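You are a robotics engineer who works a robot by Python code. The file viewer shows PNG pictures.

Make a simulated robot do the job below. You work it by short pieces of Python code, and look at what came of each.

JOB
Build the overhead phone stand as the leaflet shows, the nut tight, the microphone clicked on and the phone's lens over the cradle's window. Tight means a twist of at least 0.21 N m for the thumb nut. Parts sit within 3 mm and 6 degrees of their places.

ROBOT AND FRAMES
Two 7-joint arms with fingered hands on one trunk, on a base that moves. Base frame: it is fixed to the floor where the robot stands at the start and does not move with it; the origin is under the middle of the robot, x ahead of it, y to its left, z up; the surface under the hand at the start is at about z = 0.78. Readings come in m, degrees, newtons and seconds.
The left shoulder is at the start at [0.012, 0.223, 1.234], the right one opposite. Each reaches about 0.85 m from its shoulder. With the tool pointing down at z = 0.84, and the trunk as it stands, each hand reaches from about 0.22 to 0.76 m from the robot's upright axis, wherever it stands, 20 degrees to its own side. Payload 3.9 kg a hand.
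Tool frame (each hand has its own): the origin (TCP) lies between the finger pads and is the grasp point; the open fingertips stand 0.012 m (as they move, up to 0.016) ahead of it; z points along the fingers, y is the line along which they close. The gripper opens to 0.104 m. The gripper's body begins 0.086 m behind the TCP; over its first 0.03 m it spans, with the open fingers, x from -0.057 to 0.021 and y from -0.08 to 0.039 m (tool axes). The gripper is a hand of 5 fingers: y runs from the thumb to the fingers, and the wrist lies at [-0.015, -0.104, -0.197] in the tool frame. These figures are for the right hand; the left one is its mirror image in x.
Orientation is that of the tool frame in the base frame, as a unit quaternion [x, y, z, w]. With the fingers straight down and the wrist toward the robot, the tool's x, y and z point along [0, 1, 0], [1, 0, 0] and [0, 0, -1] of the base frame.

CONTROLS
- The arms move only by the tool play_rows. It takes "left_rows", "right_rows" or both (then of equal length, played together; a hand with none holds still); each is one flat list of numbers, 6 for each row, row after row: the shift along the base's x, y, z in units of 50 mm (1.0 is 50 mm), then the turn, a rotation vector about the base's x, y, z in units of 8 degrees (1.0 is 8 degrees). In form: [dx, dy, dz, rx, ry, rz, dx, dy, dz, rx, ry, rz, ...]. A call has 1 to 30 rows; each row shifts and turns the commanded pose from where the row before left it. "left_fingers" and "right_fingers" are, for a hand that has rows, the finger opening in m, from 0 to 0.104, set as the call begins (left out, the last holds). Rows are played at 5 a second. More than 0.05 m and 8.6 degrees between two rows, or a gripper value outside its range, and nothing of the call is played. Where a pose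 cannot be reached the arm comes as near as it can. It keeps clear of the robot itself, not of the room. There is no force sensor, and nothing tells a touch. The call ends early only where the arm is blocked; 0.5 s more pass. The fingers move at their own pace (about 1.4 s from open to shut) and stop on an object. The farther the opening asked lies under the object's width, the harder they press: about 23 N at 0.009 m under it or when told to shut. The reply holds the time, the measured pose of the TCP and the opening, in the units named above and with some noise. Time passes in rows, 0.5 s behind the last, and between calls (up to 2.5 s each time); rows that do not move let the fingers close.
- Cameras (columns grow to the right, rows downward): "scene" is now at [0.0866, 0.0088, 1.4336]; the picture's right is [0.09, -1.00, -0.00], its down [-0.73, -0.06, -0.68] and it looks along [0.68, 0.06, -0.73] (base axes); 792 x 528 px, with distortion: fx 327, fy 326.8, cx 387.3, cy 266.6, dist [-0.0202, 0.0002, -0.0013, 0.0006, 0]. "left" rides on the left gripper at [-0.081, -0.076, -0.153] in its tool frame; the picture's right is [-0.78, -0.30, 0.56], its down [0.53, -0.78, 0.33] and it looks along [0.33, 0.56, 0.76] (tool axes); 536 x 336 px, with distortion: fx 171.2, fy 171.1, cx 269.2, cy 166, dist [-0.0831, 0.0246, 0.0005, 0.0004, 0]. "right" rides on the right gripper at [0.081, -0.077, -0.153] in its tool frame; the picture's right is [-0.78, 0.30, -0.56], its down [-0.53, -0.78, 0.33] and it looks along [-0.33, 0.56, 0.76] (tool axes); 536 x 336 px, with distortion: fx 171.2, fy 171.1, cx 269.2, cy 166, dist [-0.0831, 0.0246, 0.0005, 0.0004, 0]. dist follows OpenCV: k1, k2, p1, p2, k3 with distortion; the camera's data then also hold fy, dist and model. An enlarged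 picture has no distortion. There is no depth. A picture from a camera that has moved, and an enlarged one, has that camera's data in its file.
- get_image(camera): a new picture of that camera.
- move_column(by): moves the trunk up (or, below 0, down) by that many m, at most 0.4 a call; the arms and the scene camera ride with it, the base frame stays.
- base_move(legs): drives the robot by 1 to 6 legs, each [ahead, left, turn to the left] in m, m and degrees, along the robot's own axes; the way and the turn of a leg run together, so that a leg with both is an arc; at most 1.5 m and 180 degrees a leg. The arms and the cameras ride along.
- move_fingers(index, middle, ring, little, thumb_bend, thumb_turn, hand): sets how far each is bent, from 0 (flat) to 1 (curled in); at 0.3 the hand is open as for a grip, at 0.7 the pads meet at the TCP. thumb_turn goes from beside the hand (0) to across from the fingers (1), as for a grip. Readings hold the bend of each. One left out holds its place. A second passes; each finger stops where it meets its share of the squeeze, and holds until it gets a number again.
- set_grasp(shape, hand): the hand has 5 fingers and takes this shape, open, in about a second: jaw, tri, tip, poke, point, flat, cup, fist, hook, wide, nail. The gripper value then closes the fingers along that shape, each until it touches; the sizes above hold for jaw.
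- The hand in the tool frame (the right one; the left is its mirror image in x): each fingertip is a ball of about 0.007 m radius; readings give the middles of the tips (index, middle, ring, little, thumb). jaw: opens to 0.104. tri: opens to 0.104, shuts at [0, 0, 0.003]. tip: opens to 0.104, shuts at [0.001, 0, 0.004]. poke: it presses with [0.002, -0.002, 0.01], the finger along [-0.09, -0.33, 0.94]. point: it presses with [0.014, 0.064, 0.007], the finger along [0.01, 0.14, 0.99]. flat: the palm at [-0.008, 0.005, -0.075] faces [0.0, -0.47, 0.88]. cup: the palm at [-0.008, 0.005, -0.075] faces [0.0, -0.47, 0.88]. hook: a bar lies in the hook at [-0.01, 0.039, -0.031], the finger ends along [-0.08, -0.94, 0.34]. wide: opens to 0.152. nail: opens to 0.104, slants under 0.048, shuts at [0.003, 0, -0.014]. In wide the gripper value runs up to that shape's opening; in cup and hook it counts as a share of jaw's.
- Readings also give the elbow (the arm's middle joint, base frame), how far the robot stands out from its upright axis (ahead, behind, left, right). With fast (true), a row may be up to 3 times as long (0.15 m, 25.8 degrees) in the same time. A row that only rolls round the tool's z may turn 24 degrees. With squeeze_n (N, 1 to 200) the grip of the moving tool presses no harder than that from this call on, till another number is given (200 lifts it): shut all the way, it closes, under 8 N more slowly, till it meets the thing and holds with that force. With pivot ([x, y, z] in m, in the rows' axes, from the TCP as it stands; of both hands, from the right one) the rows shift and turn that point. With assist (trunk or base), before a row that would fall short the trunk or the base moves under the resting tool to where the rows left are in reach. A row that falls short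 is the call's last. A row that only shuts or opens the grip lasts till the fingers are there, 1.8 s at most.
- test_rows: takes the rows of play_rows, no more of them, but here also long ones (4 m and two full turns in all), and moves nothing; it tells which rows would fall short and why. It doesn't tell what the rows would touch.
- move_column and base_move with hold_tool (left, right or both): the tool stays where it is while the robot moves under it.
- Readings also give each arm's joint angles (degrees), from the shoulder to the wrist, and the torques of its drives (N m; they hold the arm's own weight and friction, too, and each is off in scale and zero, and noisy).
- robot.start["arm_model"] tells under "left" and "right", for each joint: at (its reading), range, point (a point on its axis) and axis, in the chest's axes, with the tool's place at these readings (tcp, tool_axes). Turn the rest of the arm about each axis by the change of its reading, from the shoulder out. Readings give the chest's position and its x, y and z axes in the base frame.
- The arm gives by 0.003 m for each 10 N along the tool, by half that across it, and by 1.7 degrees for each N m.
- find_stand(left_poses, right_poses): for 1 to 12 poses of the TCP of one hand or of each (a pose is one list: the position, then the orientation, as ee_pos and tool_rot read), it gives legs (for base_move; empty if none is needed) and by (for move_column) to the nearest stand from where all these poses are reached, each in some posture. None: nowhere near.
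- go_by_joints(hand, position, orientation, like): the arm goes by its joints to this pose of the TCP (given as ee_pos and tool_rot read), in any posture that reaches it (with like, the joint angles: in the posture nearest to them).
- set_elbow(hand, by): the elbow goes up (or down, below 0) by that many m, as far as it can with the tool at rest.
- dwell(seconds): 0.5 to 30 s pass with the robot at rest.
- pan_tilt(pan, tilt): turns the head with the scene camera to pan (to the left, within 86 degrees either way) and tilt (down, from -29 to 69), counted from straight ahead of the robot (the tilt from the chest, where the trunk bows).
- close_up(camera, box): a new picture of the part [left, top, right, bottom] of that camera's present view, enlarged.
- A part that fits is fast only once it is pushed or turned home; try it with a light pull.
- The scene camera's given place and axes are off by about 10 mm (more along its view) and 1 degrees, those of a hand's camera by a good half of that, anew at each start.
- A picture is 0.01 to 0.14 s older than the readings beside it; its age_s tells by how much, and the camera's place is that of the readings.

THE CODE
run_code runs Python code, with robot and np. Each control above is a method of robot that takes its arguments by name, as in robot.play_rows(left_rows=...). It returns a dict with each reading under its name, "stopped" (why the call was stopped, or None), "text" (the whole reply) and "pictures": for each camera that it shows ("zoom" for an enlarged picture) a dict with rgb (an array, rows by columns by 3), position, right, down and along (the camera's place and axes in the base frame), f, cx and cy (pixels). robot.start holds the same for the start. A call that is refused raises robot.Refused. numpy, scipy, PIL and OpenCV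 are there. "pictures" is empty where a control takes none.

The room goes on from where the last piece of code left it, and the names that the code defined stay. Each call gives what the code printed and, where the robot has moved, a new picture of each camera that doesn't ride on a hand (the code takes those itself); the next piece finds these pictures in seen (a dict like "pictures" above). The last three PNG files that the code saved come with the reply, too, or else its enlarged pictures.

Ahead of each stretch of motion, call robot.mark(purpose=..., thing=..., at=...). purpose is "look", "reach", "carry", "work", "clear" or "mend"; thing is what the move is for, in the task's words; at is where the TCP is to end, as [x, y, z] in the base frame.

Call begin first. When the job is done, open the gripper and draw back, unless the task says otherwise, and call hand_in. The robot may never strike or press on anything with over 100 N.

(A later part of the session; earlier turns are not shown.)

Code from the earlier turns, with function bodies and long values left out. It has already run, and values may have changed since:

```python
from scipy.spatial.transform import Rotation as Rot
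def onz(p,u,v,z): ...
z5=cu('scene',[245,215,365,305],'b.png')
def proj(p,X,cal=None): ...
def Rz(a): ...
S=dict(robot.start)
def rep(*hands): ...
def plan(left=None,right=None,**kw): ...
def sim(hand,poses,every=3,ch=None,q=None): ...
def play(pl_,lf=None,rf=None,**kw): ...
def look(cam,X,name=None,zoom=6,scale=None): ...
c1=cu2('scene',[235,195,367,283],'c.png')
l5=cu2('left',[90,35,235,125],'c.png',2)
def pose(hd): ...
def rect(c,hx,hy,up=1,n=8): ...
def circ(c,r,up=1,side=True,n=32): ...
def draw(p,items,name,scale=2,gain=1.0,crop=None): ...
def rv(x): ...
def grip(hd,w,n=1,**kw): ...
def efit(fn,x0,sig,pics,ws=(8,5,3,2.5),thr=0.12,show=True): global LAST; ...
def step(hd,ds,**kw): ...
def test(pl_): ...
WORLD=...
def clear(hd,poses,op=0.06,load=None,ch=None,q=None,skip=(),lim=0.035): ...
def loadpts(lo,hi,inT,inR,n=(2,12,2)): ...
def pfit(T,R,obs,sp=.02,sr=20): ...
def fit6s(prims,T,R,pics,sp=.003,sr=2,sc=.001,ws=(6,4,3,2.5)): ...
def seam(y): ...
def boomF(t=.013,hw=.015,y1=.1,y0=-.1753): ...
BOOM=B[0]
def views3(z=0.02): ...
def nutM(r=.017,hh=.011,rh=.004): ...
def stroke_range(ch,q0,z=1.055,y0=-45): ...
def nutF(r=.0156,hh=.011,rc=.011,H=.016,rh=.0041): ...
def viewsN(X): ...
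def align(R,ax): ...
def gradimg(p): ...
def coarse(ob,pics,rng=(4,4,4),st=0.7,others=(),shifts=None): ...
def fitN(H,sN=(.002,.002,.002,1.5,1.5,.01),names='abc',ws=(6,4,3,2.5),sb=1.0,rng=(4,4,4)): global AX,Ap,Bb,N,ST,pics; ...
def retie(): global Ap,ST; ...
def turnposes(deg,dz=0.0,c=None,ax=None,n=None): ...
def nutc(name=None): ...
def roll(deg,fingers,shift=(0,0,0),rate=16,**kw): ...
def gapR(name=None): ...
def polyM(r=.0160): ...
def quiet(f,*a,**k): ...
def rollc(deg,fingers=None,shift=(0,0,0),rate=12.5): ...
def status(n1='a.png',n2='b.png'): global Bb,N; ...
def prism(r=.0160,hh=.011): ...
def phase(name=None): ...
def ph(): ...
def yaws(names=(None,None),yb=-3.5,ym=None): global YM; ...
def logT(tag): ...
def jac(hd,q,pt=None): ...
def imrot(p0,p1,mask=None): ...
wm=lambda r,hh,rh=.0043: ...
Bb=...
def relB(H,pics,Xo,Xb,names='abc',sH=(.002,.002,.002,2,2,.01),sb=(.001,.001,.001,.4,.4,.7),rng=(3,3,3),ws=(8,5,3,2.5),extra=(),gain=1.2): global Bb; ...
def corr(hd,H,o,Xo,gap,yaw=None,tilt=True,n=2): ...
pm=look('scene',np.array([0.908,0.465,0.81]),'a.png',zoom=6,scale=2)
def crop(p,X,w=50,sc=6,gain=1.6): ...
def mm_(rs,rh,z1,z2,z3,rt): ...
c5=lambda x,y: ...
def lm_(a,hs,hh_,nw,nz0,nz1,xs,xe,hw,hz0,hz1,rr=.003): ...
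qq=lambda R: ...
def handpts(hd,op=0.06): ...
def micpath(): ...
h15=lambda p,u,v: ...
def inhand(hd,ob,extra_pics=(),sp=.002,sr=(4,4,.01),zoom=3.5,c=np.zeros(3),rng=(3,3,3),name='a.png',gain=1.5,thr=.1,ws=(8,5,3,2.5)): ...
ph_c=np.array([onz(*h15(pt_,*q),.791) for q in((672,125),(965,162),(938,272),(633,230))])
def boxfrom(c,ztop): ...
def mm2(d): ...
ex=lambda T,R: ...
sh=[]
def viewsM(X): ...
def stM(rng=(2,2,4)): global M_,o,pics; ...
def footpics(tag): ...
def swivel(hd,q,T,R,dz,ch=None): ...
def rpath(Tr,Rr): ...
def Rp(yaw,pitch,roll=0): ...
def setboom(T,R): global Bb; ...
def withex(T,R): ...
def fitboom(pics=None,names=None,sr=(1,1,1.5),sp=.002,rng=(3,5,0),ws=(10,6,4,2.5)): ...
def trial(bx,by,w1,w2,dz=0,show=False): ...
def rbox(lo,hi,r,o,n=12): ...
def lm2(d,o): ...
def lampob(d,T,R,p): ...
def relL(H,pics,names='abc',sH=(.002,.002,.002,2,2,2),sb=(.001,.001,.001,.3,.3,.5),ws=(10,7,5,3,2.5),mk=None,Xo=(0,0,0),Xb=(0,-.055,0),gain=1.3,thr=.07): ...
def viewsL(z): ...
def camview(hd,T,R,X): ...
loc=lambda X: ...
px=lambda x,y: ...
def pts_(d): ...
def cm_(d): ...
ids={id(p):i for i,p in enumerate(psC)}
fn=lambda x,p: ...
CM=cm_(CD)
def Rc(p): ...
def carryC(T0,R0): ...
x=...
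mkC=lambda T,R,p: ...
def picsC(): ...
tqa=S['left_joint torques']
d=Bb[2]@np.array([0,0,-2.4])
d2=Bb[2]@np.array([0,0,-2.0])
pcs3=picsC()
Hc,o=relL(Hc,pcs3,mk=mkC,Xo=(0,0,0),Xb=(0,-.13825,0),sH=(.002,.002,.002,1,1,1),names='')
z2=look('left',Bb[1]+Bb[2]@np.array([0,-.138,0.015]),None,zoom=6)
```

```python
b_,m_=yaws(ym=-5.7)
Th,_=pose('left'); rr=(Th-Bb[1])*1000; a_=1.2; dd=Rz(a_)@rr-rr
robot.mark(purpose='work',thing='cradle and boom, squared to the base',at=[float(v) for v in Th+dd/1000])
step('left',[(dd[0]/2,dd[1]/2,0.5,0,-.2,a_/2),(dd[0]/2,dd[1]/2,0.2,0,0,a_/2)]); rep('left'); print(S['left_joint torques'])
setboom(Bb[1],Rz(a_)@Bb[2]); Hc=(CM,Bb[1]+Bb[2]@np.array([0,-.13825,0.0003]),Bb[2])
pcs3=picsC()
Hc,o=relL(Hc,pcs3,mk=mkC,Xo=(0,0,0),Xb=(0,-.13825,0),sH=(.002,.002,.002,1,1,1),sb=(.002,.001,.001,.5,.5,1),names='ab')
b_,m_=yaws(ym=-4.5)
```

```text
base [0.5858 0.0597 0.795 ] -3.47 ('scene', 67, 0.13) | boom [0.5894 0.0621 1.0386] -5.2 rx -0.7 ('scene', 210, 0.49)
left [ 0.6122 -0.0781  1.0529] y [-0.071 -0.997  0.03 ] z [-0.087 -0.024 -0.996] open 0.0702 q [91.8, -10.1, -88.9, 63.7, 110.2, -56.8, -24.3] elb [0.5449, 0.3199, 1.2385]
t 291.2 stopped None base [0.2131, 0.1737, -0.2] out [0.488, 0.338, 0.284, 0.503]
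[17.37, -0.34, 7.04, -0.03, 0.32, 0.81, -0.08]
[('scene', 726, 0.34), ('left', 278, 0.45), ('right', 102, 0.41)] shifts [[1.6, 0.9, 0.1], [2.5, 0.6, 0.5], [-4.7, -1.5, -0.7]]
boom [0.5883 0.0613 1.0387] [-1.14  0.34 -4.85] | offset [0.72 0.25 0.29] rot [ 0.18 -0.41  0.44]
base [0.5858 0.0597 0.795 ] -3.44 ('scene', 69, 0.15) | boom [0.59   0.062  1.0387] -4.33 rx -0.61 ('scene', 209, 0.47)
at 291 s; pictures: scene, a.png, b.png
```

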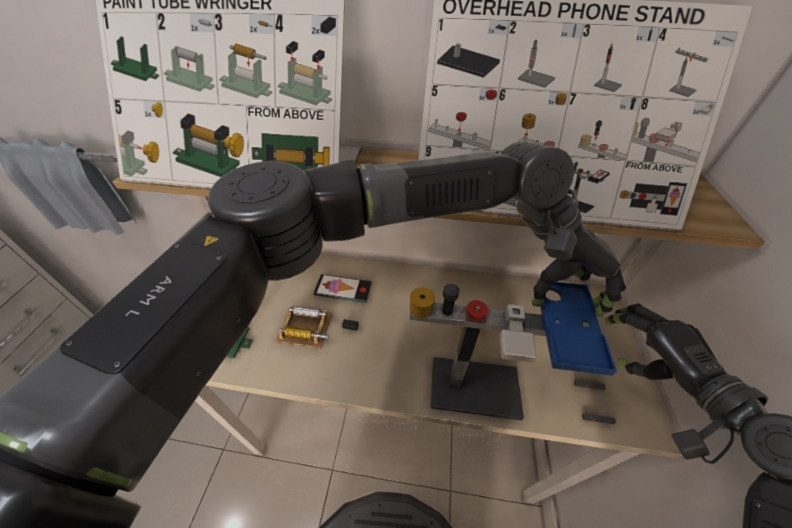

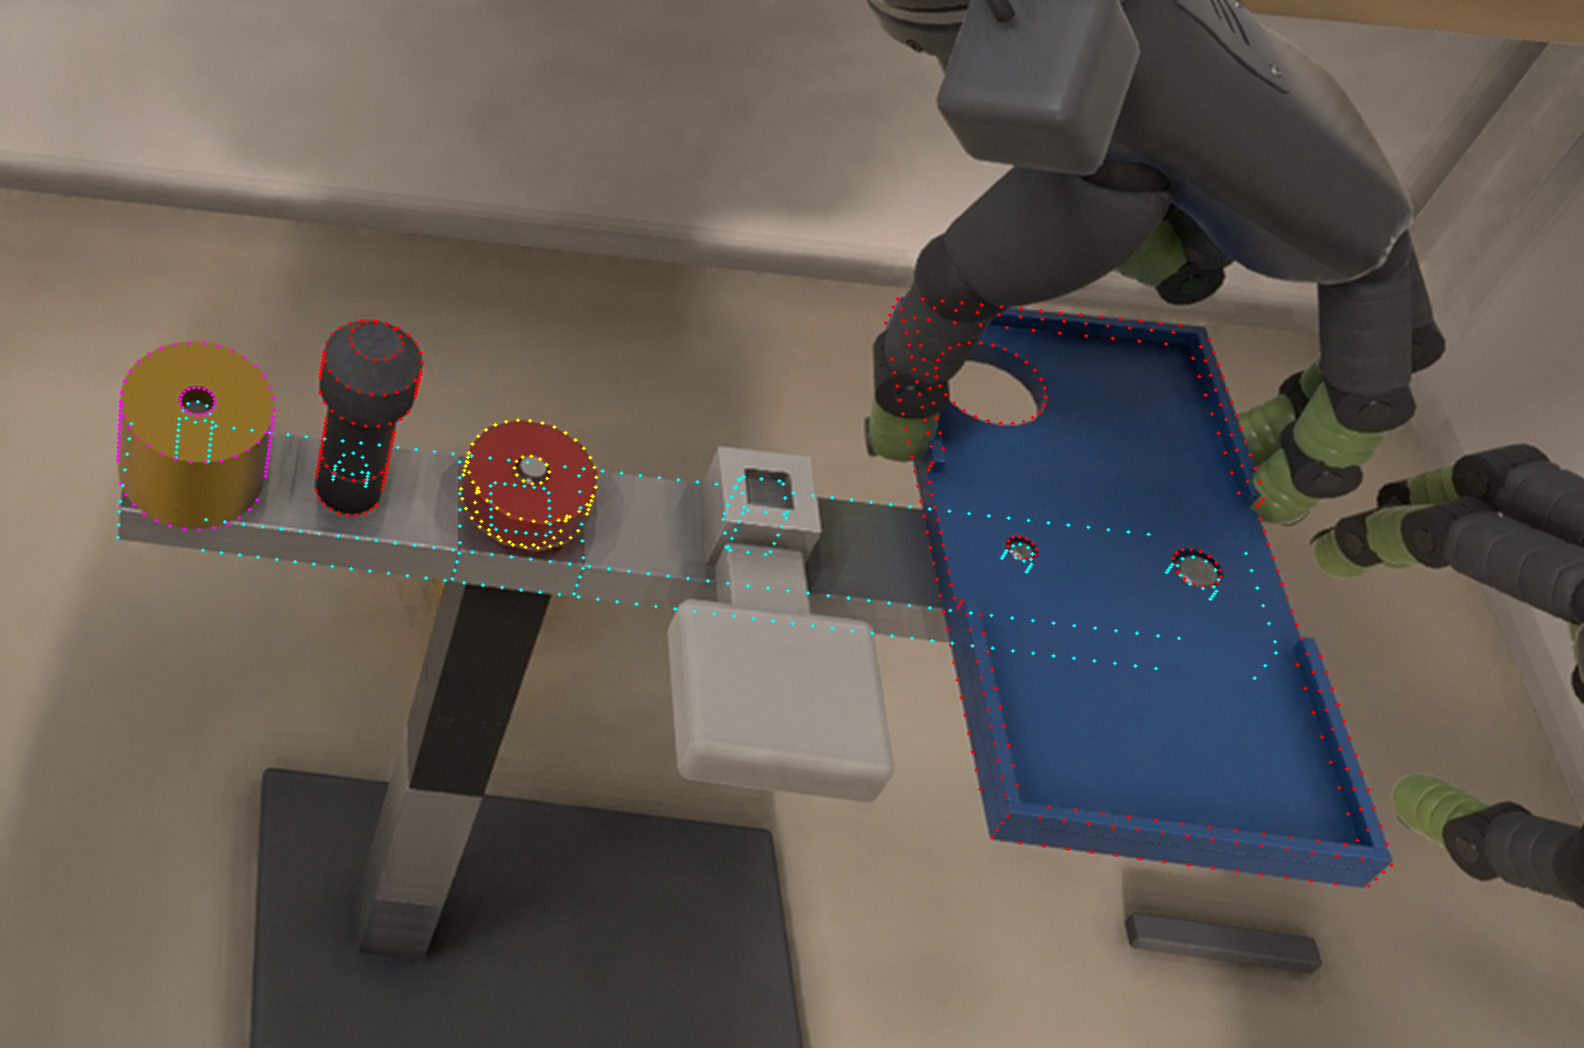

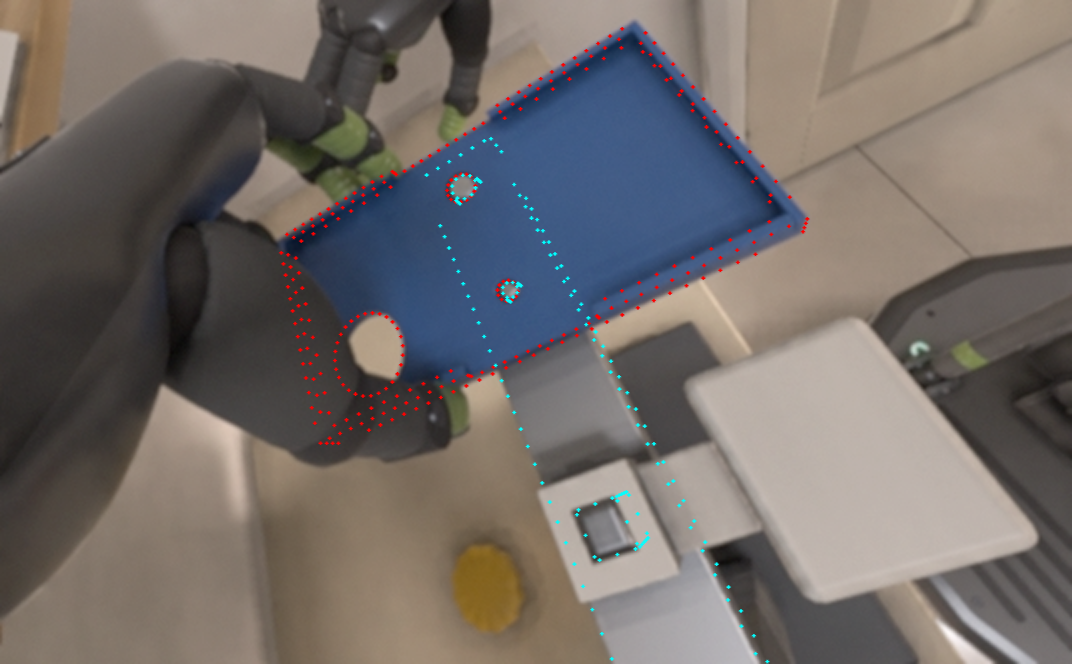

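```python
Th,_=pose('left'); rr=(Th-Bb[1])*1000; a_=0.9; dd=Rz(a_)@rr-rr
step('left',[(dd[0]/2,dd[1]/2,-0.2,0,0,a_/2),(dd[0]/2,dd[1]/2,0,0,0,a_/2)]); print(S['left_joint torques'])
robot.mark(purpose='clear',thing='cradle',at=[float(v) for v in pose('left')[0]])
grip('left',0.094); rep('left'); print(S['left_joint torques'])
setboom(Bb[1],Rz(a_*.8)@Bb[2]); Hc=(CM,Bb[1]+Bb[2]@np.array([0,-.13825,0.0003]),Bb[2])
pcs3=picsC()
Hc,o=relL(Hc,pcs3,mk=mkC,Xo=(0,0,0),Xb=(0,-.13825,0),sH=(.002,.002,.002,1,1,1),sb=(.002,.003,.001,1,.5,1),ws=(16,10,7,5,3,2.5),names='abc')
b_,m_=yaws(ym=-3.8)
```

```text
[16.3, -0.07, 7.26, -0.68, 0.36, 0.67, -0.18]
left [ 0.6143 -0.0783  1.0527] y [-0.062 -0.998  0.028] z [-0.087 -0.023 -0.996] open 0.094 q [91.7, -10.2, -89.0, 63.2, 110.1, -56.8, -24.1] elb [0.5444, 0.315, 1.2362]
t 293.4 stopped None base [0.2131, 0.1737, -0.2] out [0.489, 0.338, 0.284, 0.503]
[16.64, -0.89, 6.88, -0.28, 0.36, 0.76, -0.02]
[('scene', 733, 0.29), ('left', 293, 0.45), ('right', 107, 0.71)] shifts [[2.0, -1.6, -1.8], [2.5, -1.9, -1.2], [-0.2, -2.1, -2.1]]
boom [0.5874 0.0613 1.0402] [-0.33  0.23 -4.14] | offset [0.26 0.31 0.68] rot [ 0.44 -0.57  0.8 ]
base [0.5858 0.0596 0.795 ] -3.46 ('scene', 66, 0.13) | boom [0.5882 0.0601 1.0402] -3.62 rx 0.17 ('scene', 219, 0.55)
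at 293 s; pictures: scene, a.png, b.png, c.png
```

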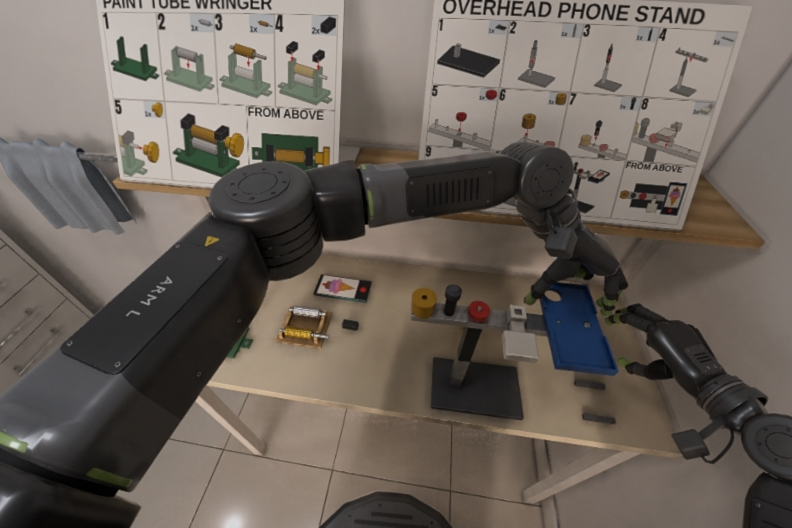

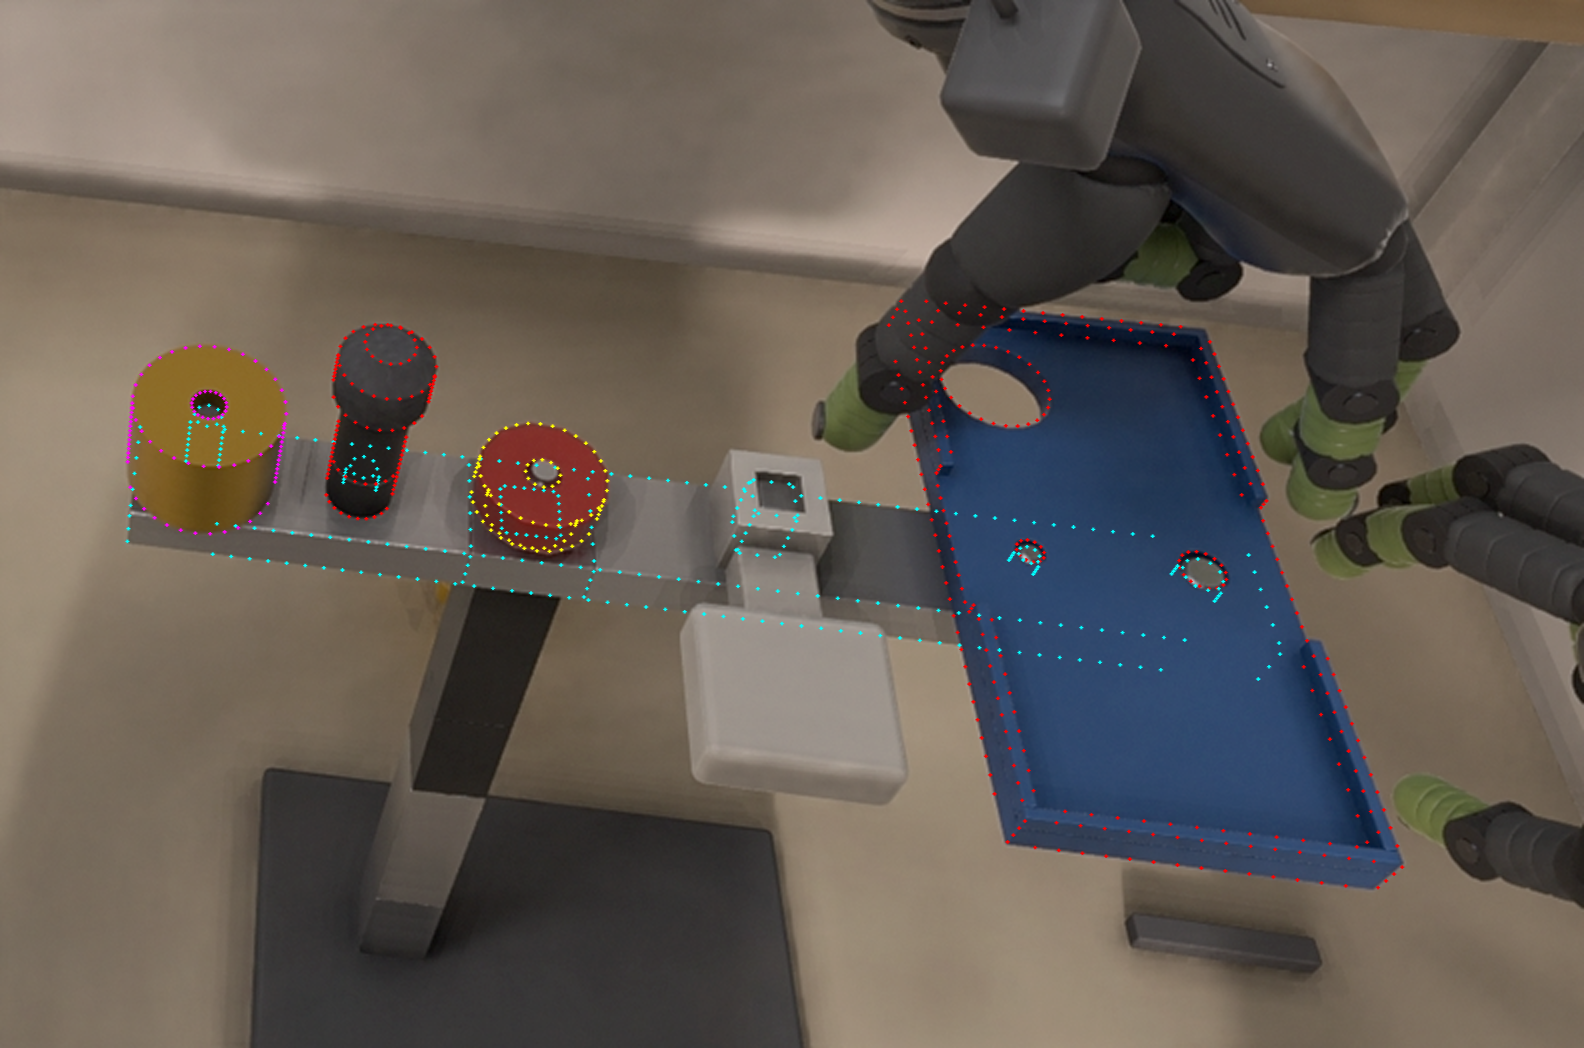

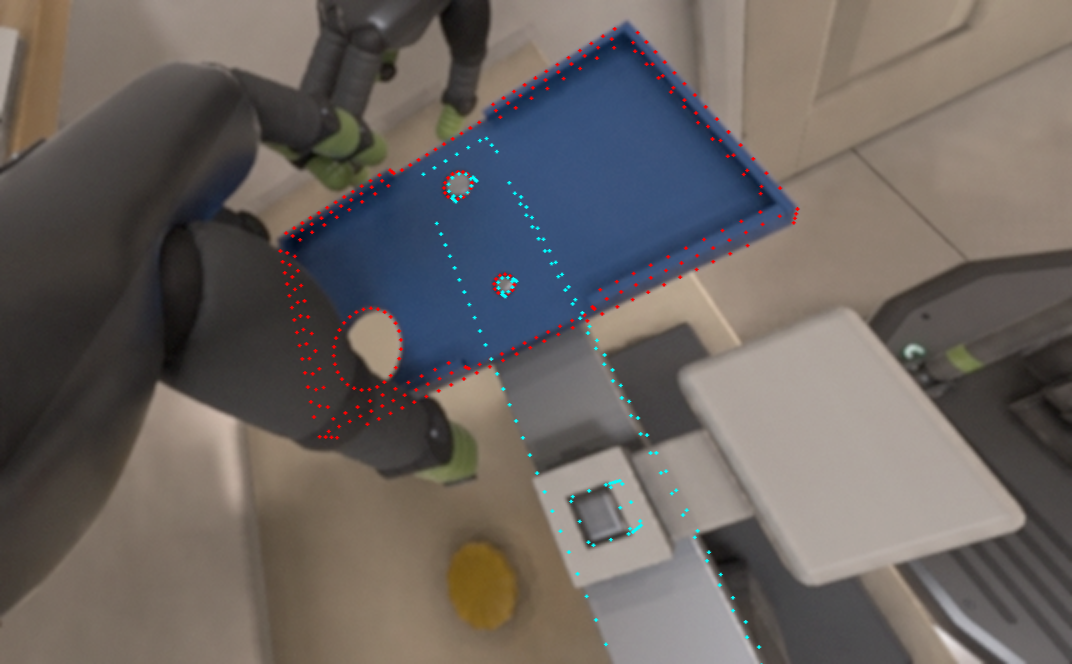

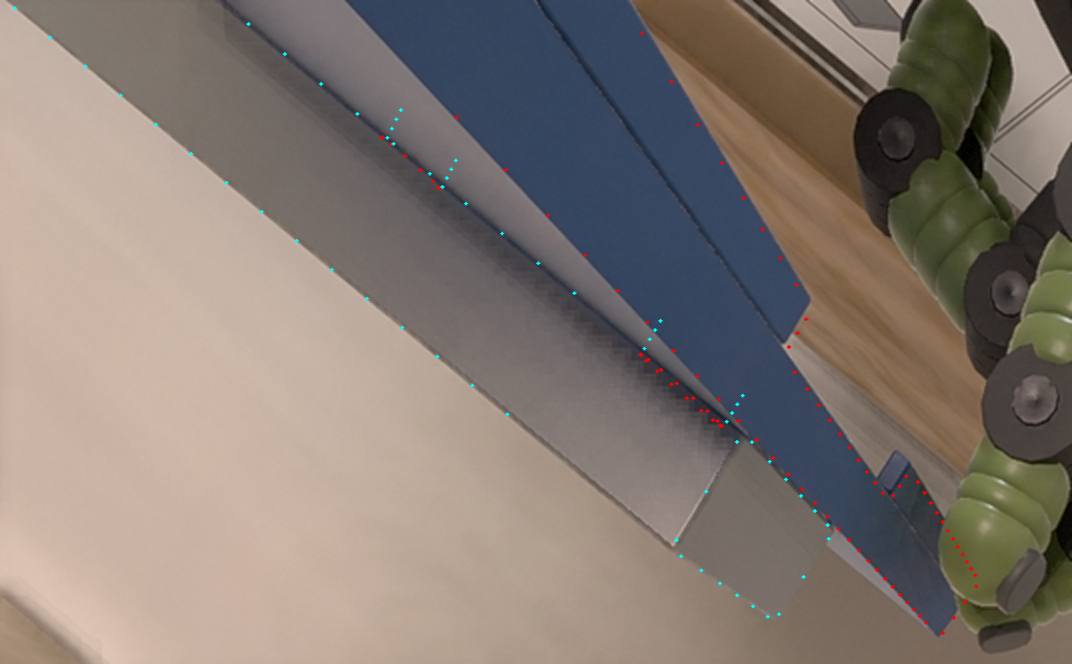

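```python
setboom(np.array([0.5894,0.0597,1.0386]),Bb[2]); fitboom(rng=None)
WORLD['cradleon']=(Bb[1],Bb[2],np.array([-.075,-.177,0]),np.array([.075,-.0995,.012])); WORLD.pop('cradle',None)
Xp=np.array([0.832,0.334,0.79])
pps=look('scene',Xp,'a.png',zoom=10,scale=2)
for n in('pt_','pm','c1','m2','l5','z5','pl0'):
    q_=globals()[n]; print(n,q_['cam'],q_['rgb'].shape,round(q_['f']),np.round(q_['position'],3),proj(q_,Xp).round(0))
print(ph_c)
```

```text
boom [0.5892 0.0598 1.0388] yaw -4.18 up [0.0027 0.0063 1.    ] [('scene', 451, 0.38)]
pt_ scene (524, 792, 3) 1285 [0.263 0.209 1.432] [534. 131.]
pm scene (524, 792, 3) 1937 [0.263 0.209 1.432] [649. 424.]
c1 scene (524, 792, 3) 1934 [0.125 0.17  1.434] [689. 287.]
m2 scene (524, 792, 3) 1708 [0.127 0.174 1.434] [238.  95.]
l5 left (332, 536, 3) 569 [0.361 0.346 1.04 ] [423. 230.]
z5 scene (524, 792, 3) 1893 [0.087 0.009 1.434] [373.  96.]
pl0 left (336, 536, 3) 171 [0.539 0.468 1.107] [314. 122.]
[[0.8717 0.4014 0.791 ]
 [0.8588 0.2608 0.791 ]
 [0.7919 0.2672 0.791 ]
 [0.8055 0.4067 0.791 ]]
at 293 s; pictures: a.png
```

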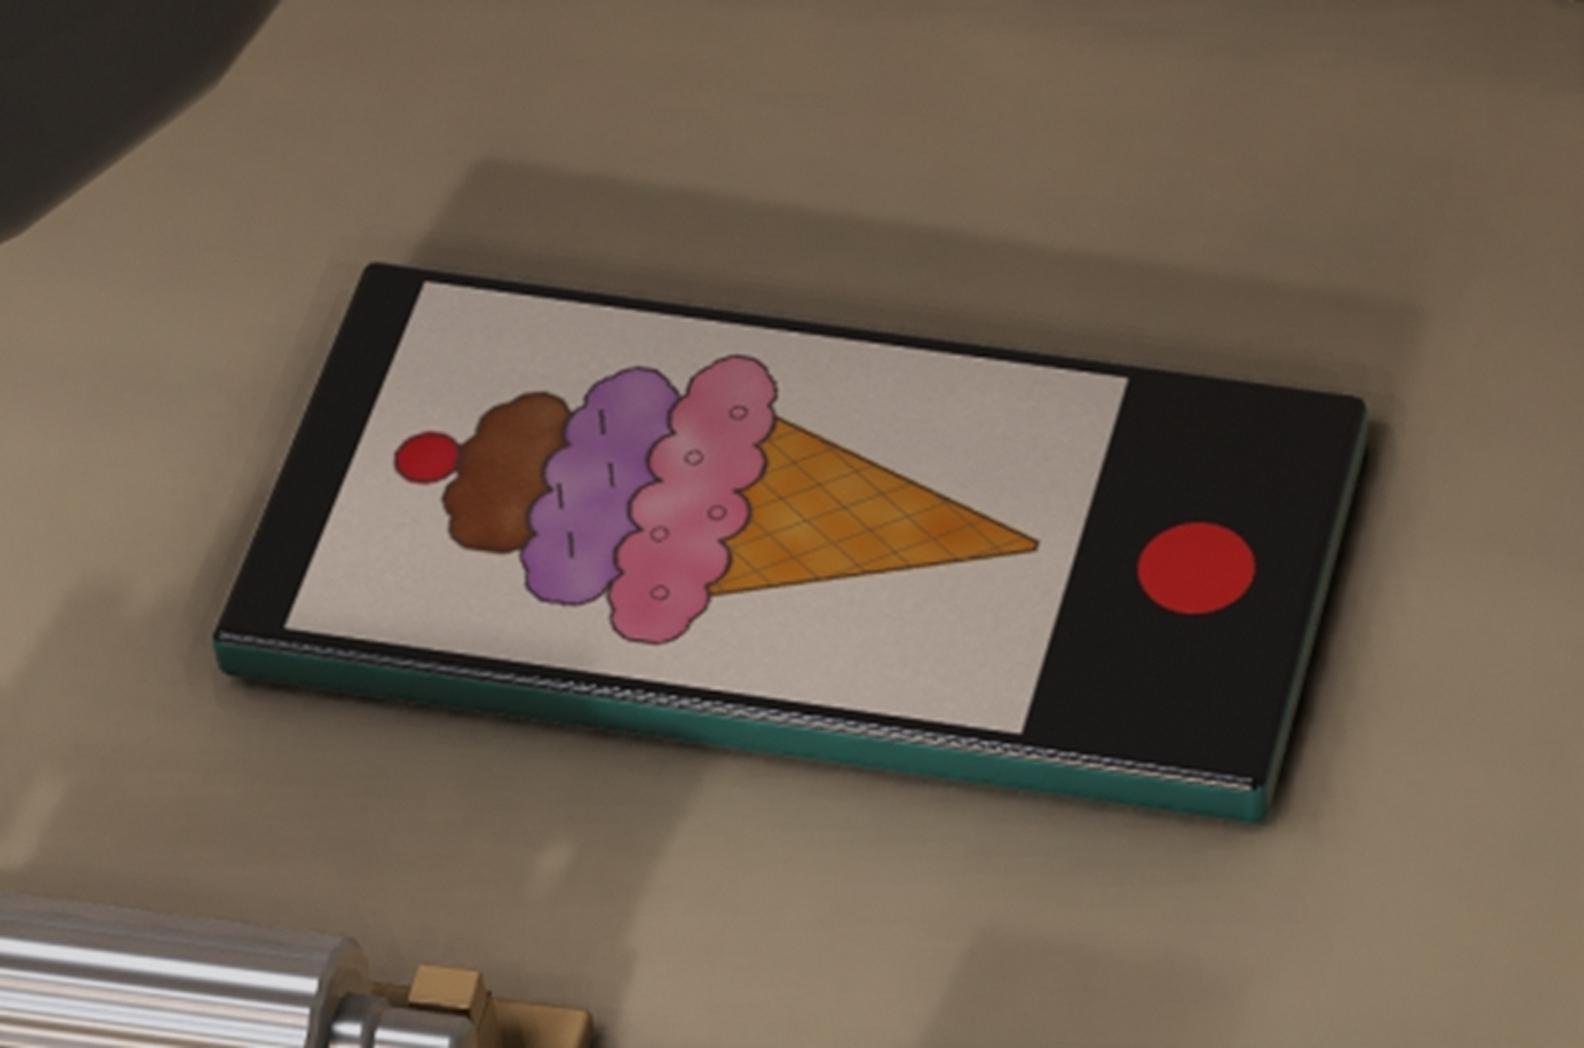

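```python
def phob(d,T,R,p):
    a,b,t,r,s0,s1,sw,bx,br=d
    o=R.T@(np.array(p['position'])-T)
    out=rbox([-a,-b,0],[a,b,t],r,o,n=20)+rect([(s0+s1)/2,0,t+1e-4],(s1-s0)/2,sw,1,n=14)+circ([bx,0,t+1e-4],br,1,side=False,n=16)
    return (out,T,R)
Tp0=np.array([0.832,0.334,0.781]); Rp0=Rz(84.6)
for uv in([425,281],[1129,378],[1023,733],[285,627],[1196,568],[1137,570]):
    X=onz(pps,np.array(uv)/2,0.791); print(((X-Tp0)@Rp0*1000).round(1))
PD=np.array([.0708,.0345,.0095,.0015,-.0405,.063,.0315,-.0555,.0078])
pp=[pps,l5,pm,z5,c1]; ids={id(p):i for i,p in enumerate(pp)}
sh=[]
for p in pp:
    ob=coarse(phob(PD,Tp0,Rp0,p),[p],(6,6,0)); sh.append(ob[1]-Tp0)
def fnp(x,p):
    i=ids[id(p)]; return [phob(PD+x[:9],Tp0+sh[i]+np.r_[x[12+2*i:14+2*i],0],Rp0@rv(x[9:12]),p)]
x=efit(fnp,np.zeros(12+2*len(pp)),np.r_[.001,.001,.001,.0005,.002,.002,.001,.002,.001,.5,1,1,[.002]*2*len(pp)],pp,ws=(8,5,3,2.5),thr=.06)
print((PD+x[:9])*1000,x[9:12],(np.array(sh)[:,:2]+x[12:].reshape(-1,2))*1000)
draw(pps,fnp(x,pps),'a.png',gain=1.3); draw(l5,fnp(x,l5),'b.png',scale=3,gain=1.3,crop=(330,160,520,300));
```

```text
Traceback (most recent call last):
  File "code208", line 8, in <module>
    X=onz(pps,np.array(uv)/2,0.791); print(((X-Tp0)@Rp0*1000).round(1))
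TypeError: onz() missing 1 required positional argument: 'z'
at 293 s; pictures: none, as the robot has not moved
```

```python
for uv in([425,281],[1129,378],[1023,733],[285,627],[1196,568],[1137,570]):
    X=onz(pps,uv[0]/2,uv[1]/2,0.791); print(((X-Tp0)@Rp0*1000).round(1))
PD=np.array([.0708,.0345,.0095,.0015,-.0405,.063,.0315,-.0555,.0078])
pp=[pps,l5,pm,z5,c1]; ids={id(p):i for i,p in enumerate(pp)}
sh=[]
for p in pp:
    ob=coarse(phob(PD,Tp0,Rp0,p),[p],(6,6,0)); sh.append(ob[1]-Tp0)
def fnp(x,p):
    i=ids[id(p)]; return [phob(PD+x[:9],Tp0+sh[i]+np.r_[x[12+2*i:14+2*i],0],Rp0@rv(x[9:12]),p)]
x=efit(fnp,np.zeros(12+2*len(pp)),np.r_[.001,.001,.001,.0005,.002,.002,.001,.002,.001,.5,1,1,[.002]*2*len(pp)],pp,ws=(8,5,3,2.5),thr=.06)
print((PD+x[:9])*1000,x[9:12],(np.array(sh)[:,:2]+x[12:].reshape(-1,2))*1000)
draw(pps,fnp(x,pps),'a.png',gain=1.3); draw(l5,fnp(x,l5),'b.png',scale=5,gain=1.3,crop=(330,160,520,300));
```

```text
[ 62.  -31.8  10. ]
[-38.  -31.1  10. ]
[-38.4  30.9  10. ]
[61.6 30.3 10. ]
[-54.4   0.1  10. ]
[-46.8   1.7  10. ]
coarse [0.3 0.3 0. ]
coarse [2.4 1.  0. ]
coarse [1. 1. 0.]
coarse [1.7 1.7 0. ]
coarse [-0.4  1.7  0. ]
fit [('scene', 162, 0.17), ('left', 162, 0.31), ('scene', 136, 0.05), ('scene', 123, 0.1), ('scene', 122, 0.08)] sd [0.0001 0.0002 0.0002 0.0004 0.0001 0.0001 0.0002 0.0001 0.0001 0.2914 0.1634 0.136  0.0001 0.0001 0.0004 0.0001 0.0002 0.0001 0.0002 0.0002 0.0002
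 0.0001]
[ 70.9104  34.2413   8.8868   1.6913 -38.2188  61.681   31.2855 -54.4647   7.8357] [ 0.007  -0.7171  0.2722] [[1.228  0.5598]
 [2.5267 0.6374]
 [1.5497 0.5984]
 [2.0671 1.315 ]
 [2.1519 0.8745]]
at 293 s; pictures: a.png, b.png
```

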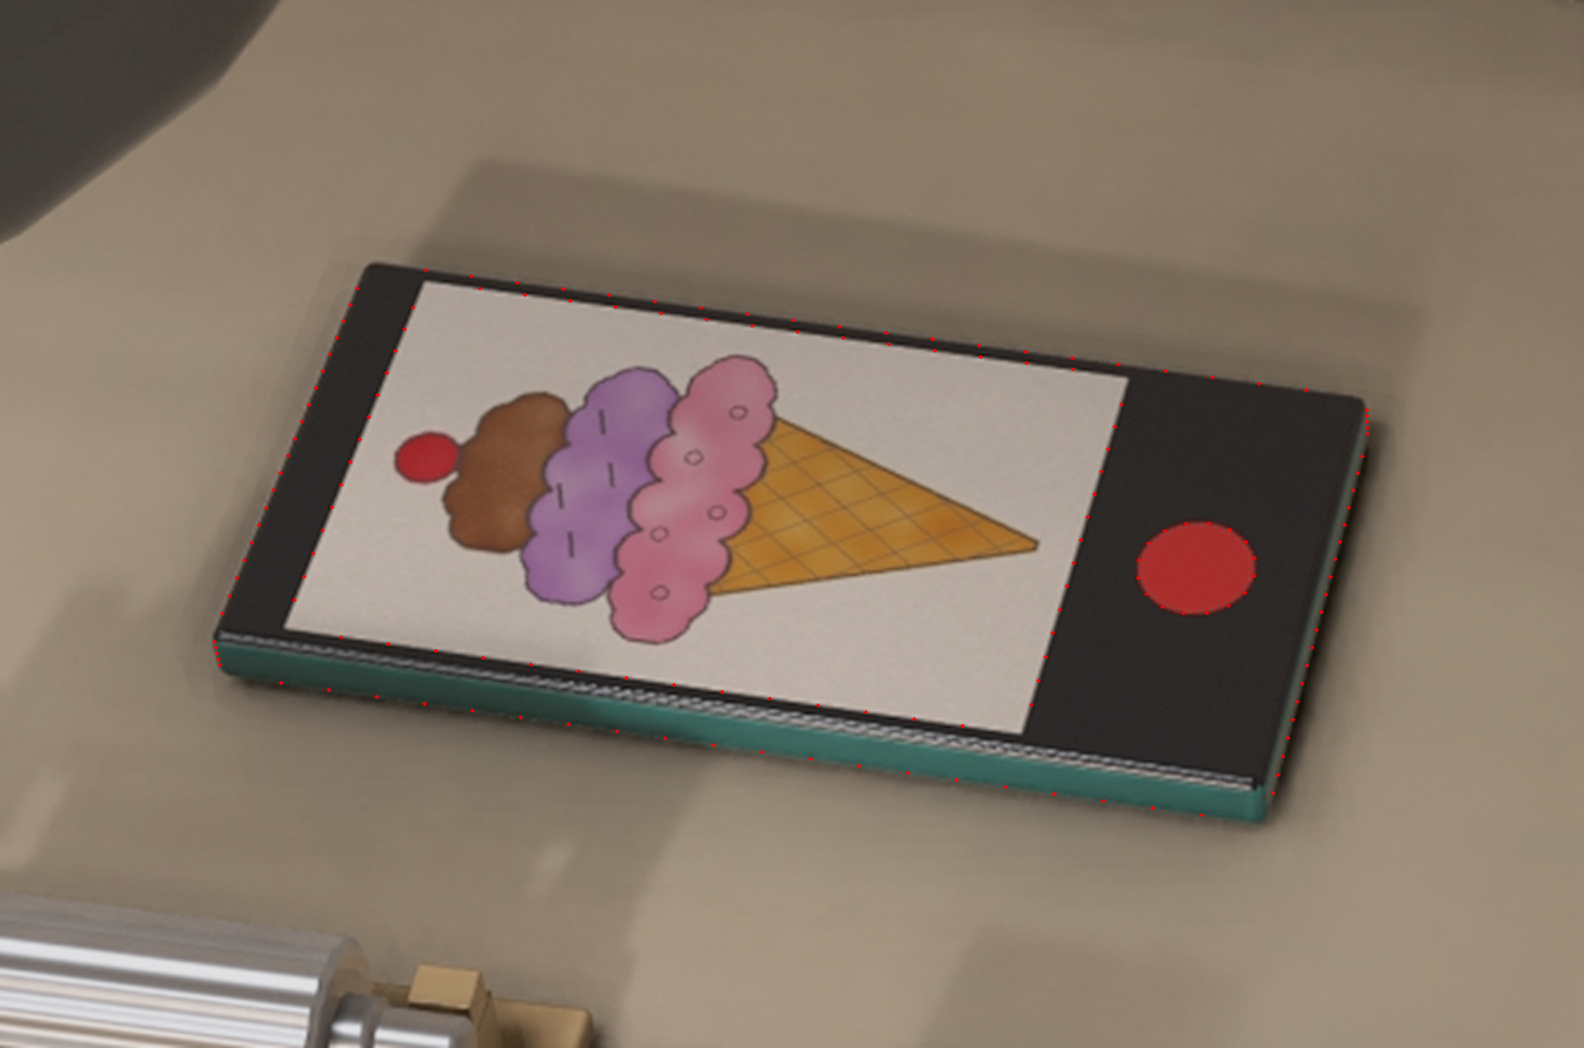

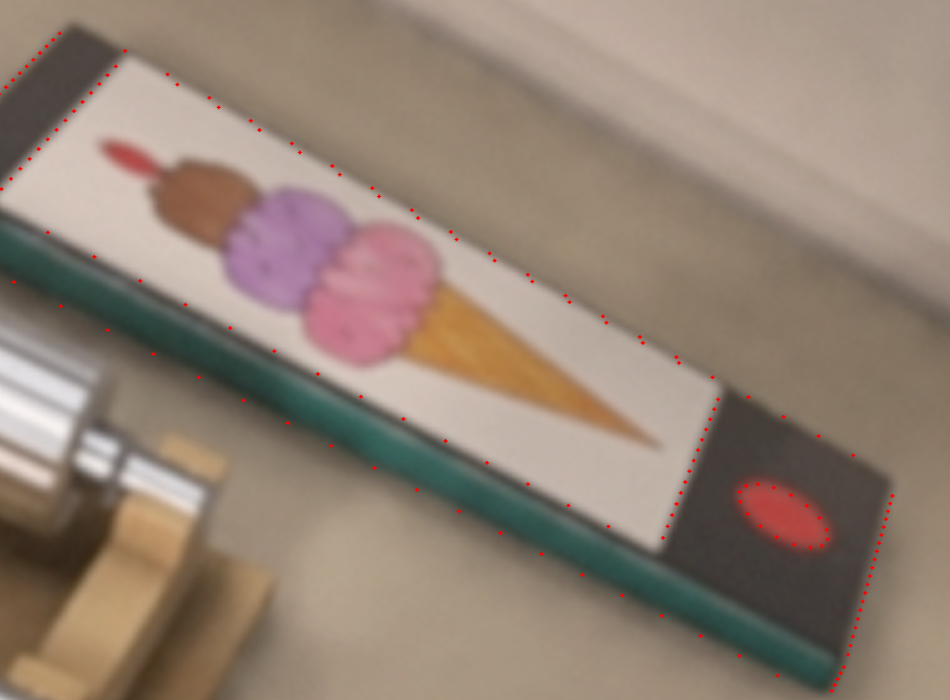

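```python
PD=PD+x[:9]; PD[2]=.0082
Pp=(Tp0+np.array([0.0016,0.0006,0.0008]),Rp0@rv(x[9:12])); print(Pp[0],np.degrees(Rot.from_matrix(Pp[1]).as_rotvec()))
yawP=np.degrees(np.arctan2(Pp[1][1,0],Pp[1][0,0])); RgP=Rp(yawP-90,0); TgP=np.r_[Pp[0][:2],0.7924]+RgP[:,1]*0.0006; print(yawP,TgP)
T0,R0=pose('left')
wp=[(T0+[0,0,.04],R0),(np.array([0.60,0.0,1.14]),Rp(-86,0)),(np.array([0.595,0.17,1.14]),Rp(-68,0)),(np.array([0.635,0.30,1.03]),Rp(-35,0)),(np.array([0.745,0.335,0.885]),Rp(-10,2)),(TgP+[-.022,0,.045],Rp(yawP-90,1)),(TgP+[0,0,.02],RgP)]
pl_=plan(left=wp); print(len(pl_['left'])); qh=clear('left',pl_['left'],op=.09); test(pl_)
clear('left',[(TgP,RgP)],op=.086,q=qh,skip=('table','phone'),lim=.05); sim('left',pl_['left'],every=3); print(WORLD['tray'])
```

```text
[0.8336 0.3346 0.7818] [ 0.5354 -0.577  84.871 ]
84.87217329199667 [0.8342 0.3345 0.7924]
24
left 24 rows; end q [  77.   26. -110.   65.   52.  -36.   62.] elbow [0.52 0.52 1.15] ikerr 0.0 | {'boom/tip': (0.027, 0), 'boom/thumbtip': (0.026, 0), 'sq/thumbtip': (0.032, 0), 'lampon/thumbtip': (0.018, 0), 'cradleon/tip': (0.012, 0), 'cradleon/dip': (0.026, 0), 'cradleon/thumbtip': (0.014, 0), 'micon/thumbtip': (0.033, 5), 'micon/tip': (0.031, 8), 'tray/thumbtip': (0.012, 22), 'shelf/wrist': (0.027, 21), 'table/tip': (0.017, 23), 'table/thumbtip': (0.019, 23), 'tray/thumb': (0.027, 23), 'phone/tip': (0.019, 23), 'phone/thumbtip': (0.017, 23), 'table/dip': (0.032, 23), 'phone/dip': (0.032, 23)}
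in reach
left 1 rows; end q [  74.   25. -110.   62.   51.  -34.   62.] elbow [0.52 0.51 1.14] ikerr 0.0 | {'block/thumbtip': (0.05, 0), 'tray/thumbtip': (0.021, 0), 'tray/thumb': (0.018, 0), 'tray/thumbbase': (0.042, 0)}
0 [ 0.614 -0.078  1.072] [ 93. -11. -88.  62. 111. -59. -24.] err 0.0 elbow [0.54 0.31 1.25] wrist [0.65 0.03 1.26]
3 [ 0.601 -0.012  1.139] [104.   3. -88.  83. 108. -57.  -7.] err 0.0 elbow [0.55 0.39 1.31] wrist [0.61 0.09 1.34]
6 [0.596 0.093 1.14 ] [108.  22. -91. 104. 103. -54.   7.] err 0.0 elbow [0.52 0.49 1.33] wrist [0.59 0.2  1.34]
9 [0.596 0.192 1.136] [111.  39. -95. 117.  98. -55.  17.] err 0.0 elbow [0.48 0.58 1.33] wrist [0.56 0.29 1.33]
12 [0.62  0.277 1.067] [ 108.   52. -104.  124.   79.  -52.   35.] err 0.0 elbow [0.44 0.64 1.29] wrist [0.55 0.36 1.26]
15 [0.66  0.316 0.987] [  98.   53. -109.  120.   57.  -50.   54.] err 0.0 elbow [0.44 0.64 1.26] wrist [0.57 0.38 1.18]
18 [0.727 0.334 0.903] [  86.   45. -109.  104.   42.  -48.   69.] err 0.0 elbow [0.47 0.61 1.21] wrist [0.62 0.37 1.1 ]
21 [0.809 0.335 0.84 ] [  79.   32. -109.   78.   46.  -41.   68.] err 0.0 elbow [0.51 0.55 1.17] wrist [0.7  0.36 1.04]
23 [0.834 0.335 0.812] [  77.   26. -110.   65.   52.  -36.   62.] err 0.0 elbow [0.52 0.52 1.15] wrist [0.73 0.36 1.01]
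(array([0.71 , 0.405, 0.   ]), array([[ 0.9971,  0.0767,  0.    ],
       [-0.0767,  0.9971, -0.    ],
       [-0.    ,  0.    ,  1.    ]]), array([-0.055, -0.07 ,  0.78 ]), array([0.05 , 0.06 , 0.815]))
at 293 s; pictures: scene
```

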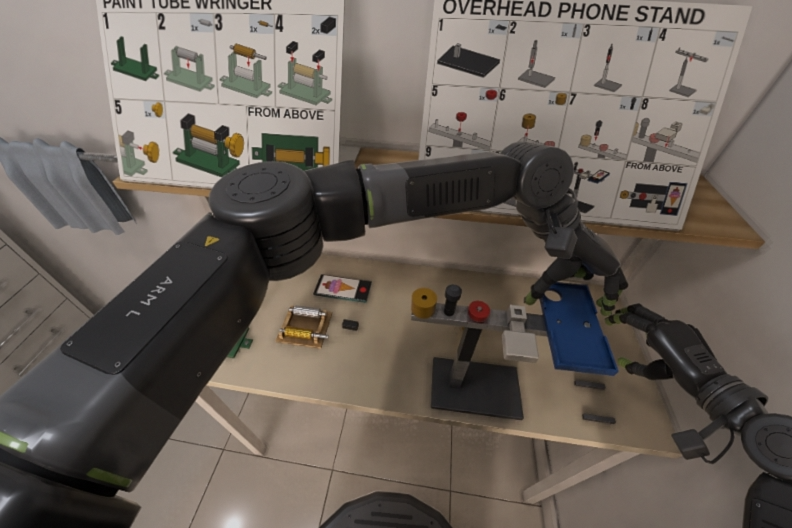

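```python
wp=[(T0+[0,0,.04],R0),(np.array([0.60,0.0,1.143]),Rp(-86,0)),(np.array([0.595,0.17,1.143]),Rp(-68,0)),(np.array([0.635,0.29,1.03]),Rp(-35,0)),(np.array([0.745,0.312,0.885]),Rp(-10,2)),(TgP+[-.022,-.014,.045],Rp(yawP-90,1)),(TgP+[0,0,.02],RgP)]
pl_=plan(left=wp); qh=clear('left',pl_['left'],op=.094,skip=('table','phone'))
if test(pl_):
    robot.mark(purpose='reach',thing='phone',at=[float(v) for v in TgP])
    play(pl_); rep('left')
    ppl=look('left',Pp[0],None,zoom=2.1); pps2=look('scene',Pp[0],None,zoom=6); PX={}
    for p_,nm in((ppl,'a.png'),(pps2,'b.png')):
        f_=lambda x,p:[phob(PD,Pp[0]+[x[0],x[1],x[3]],Rz(x[2])@Pp[1],p)]
        x=efit(f_,np.zeros(4),[.003,.003,1.,.0015 if p_['cam']=='left' else 1e-5],[p_],ws=(12,8,5,3),thr=.08); PX[p_['cam']]=x
        print(p_['cam'],x); draw(p_,f_(x,p_),nm,scale=2,gain=1.3)
```

```text
left 24 rows; end q [  77.   26. -110.   65.   52.  -36.   62.] elbow [0.52 0.52 1.16] ikerr 0.0 | {'boom/tip': (0.027, 0), 'boom/thumbtip': (0.026, 0), 'sq/thumbtip': (0.03, 0), 'lampon/thumbtip': (0.017, 0), 'cradleon/tip': (0.013, 0), 'cradleon/dip': (0.027, 0), 'cradleon/thumbtip': (0.016, 0), 'micon/tip': (0.034, 8), 'shelf/wrist': (0.026, 21), 'tray/thumbtip': (0.011, 22), 'tray/thumb': (0.026, 23)}
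in reach
left [0.8339 0.3341 0.812 ] y [ 0.996 -0.087  0.003] z [ 0.003  0.002 -1.   ] open 0.094 q [75.7, 26.5, -107.9, 66.1, 49.9, -37.6, 62.5] elb [0.518, 0.5212, 1.1474]
t 299.4 stopped None base [0.2131, 0.1737, -0.2] out [0.694, 0.337, 0.428, 0.503]
fit [('left', 120, 0.74)] sd [0.0003 0.0001 0.2151 0.0007]
left [ 0.0011 -0.001   0.2995 -0.0007]
fit [('scene', 153, 0.21)] sd [0.0001 0.0001 0.1473 0.    ]
scene [-0.0005 -0.0001  0.0426  0.    ]
at 299 s; pictures: scene, a.png, b.png
```

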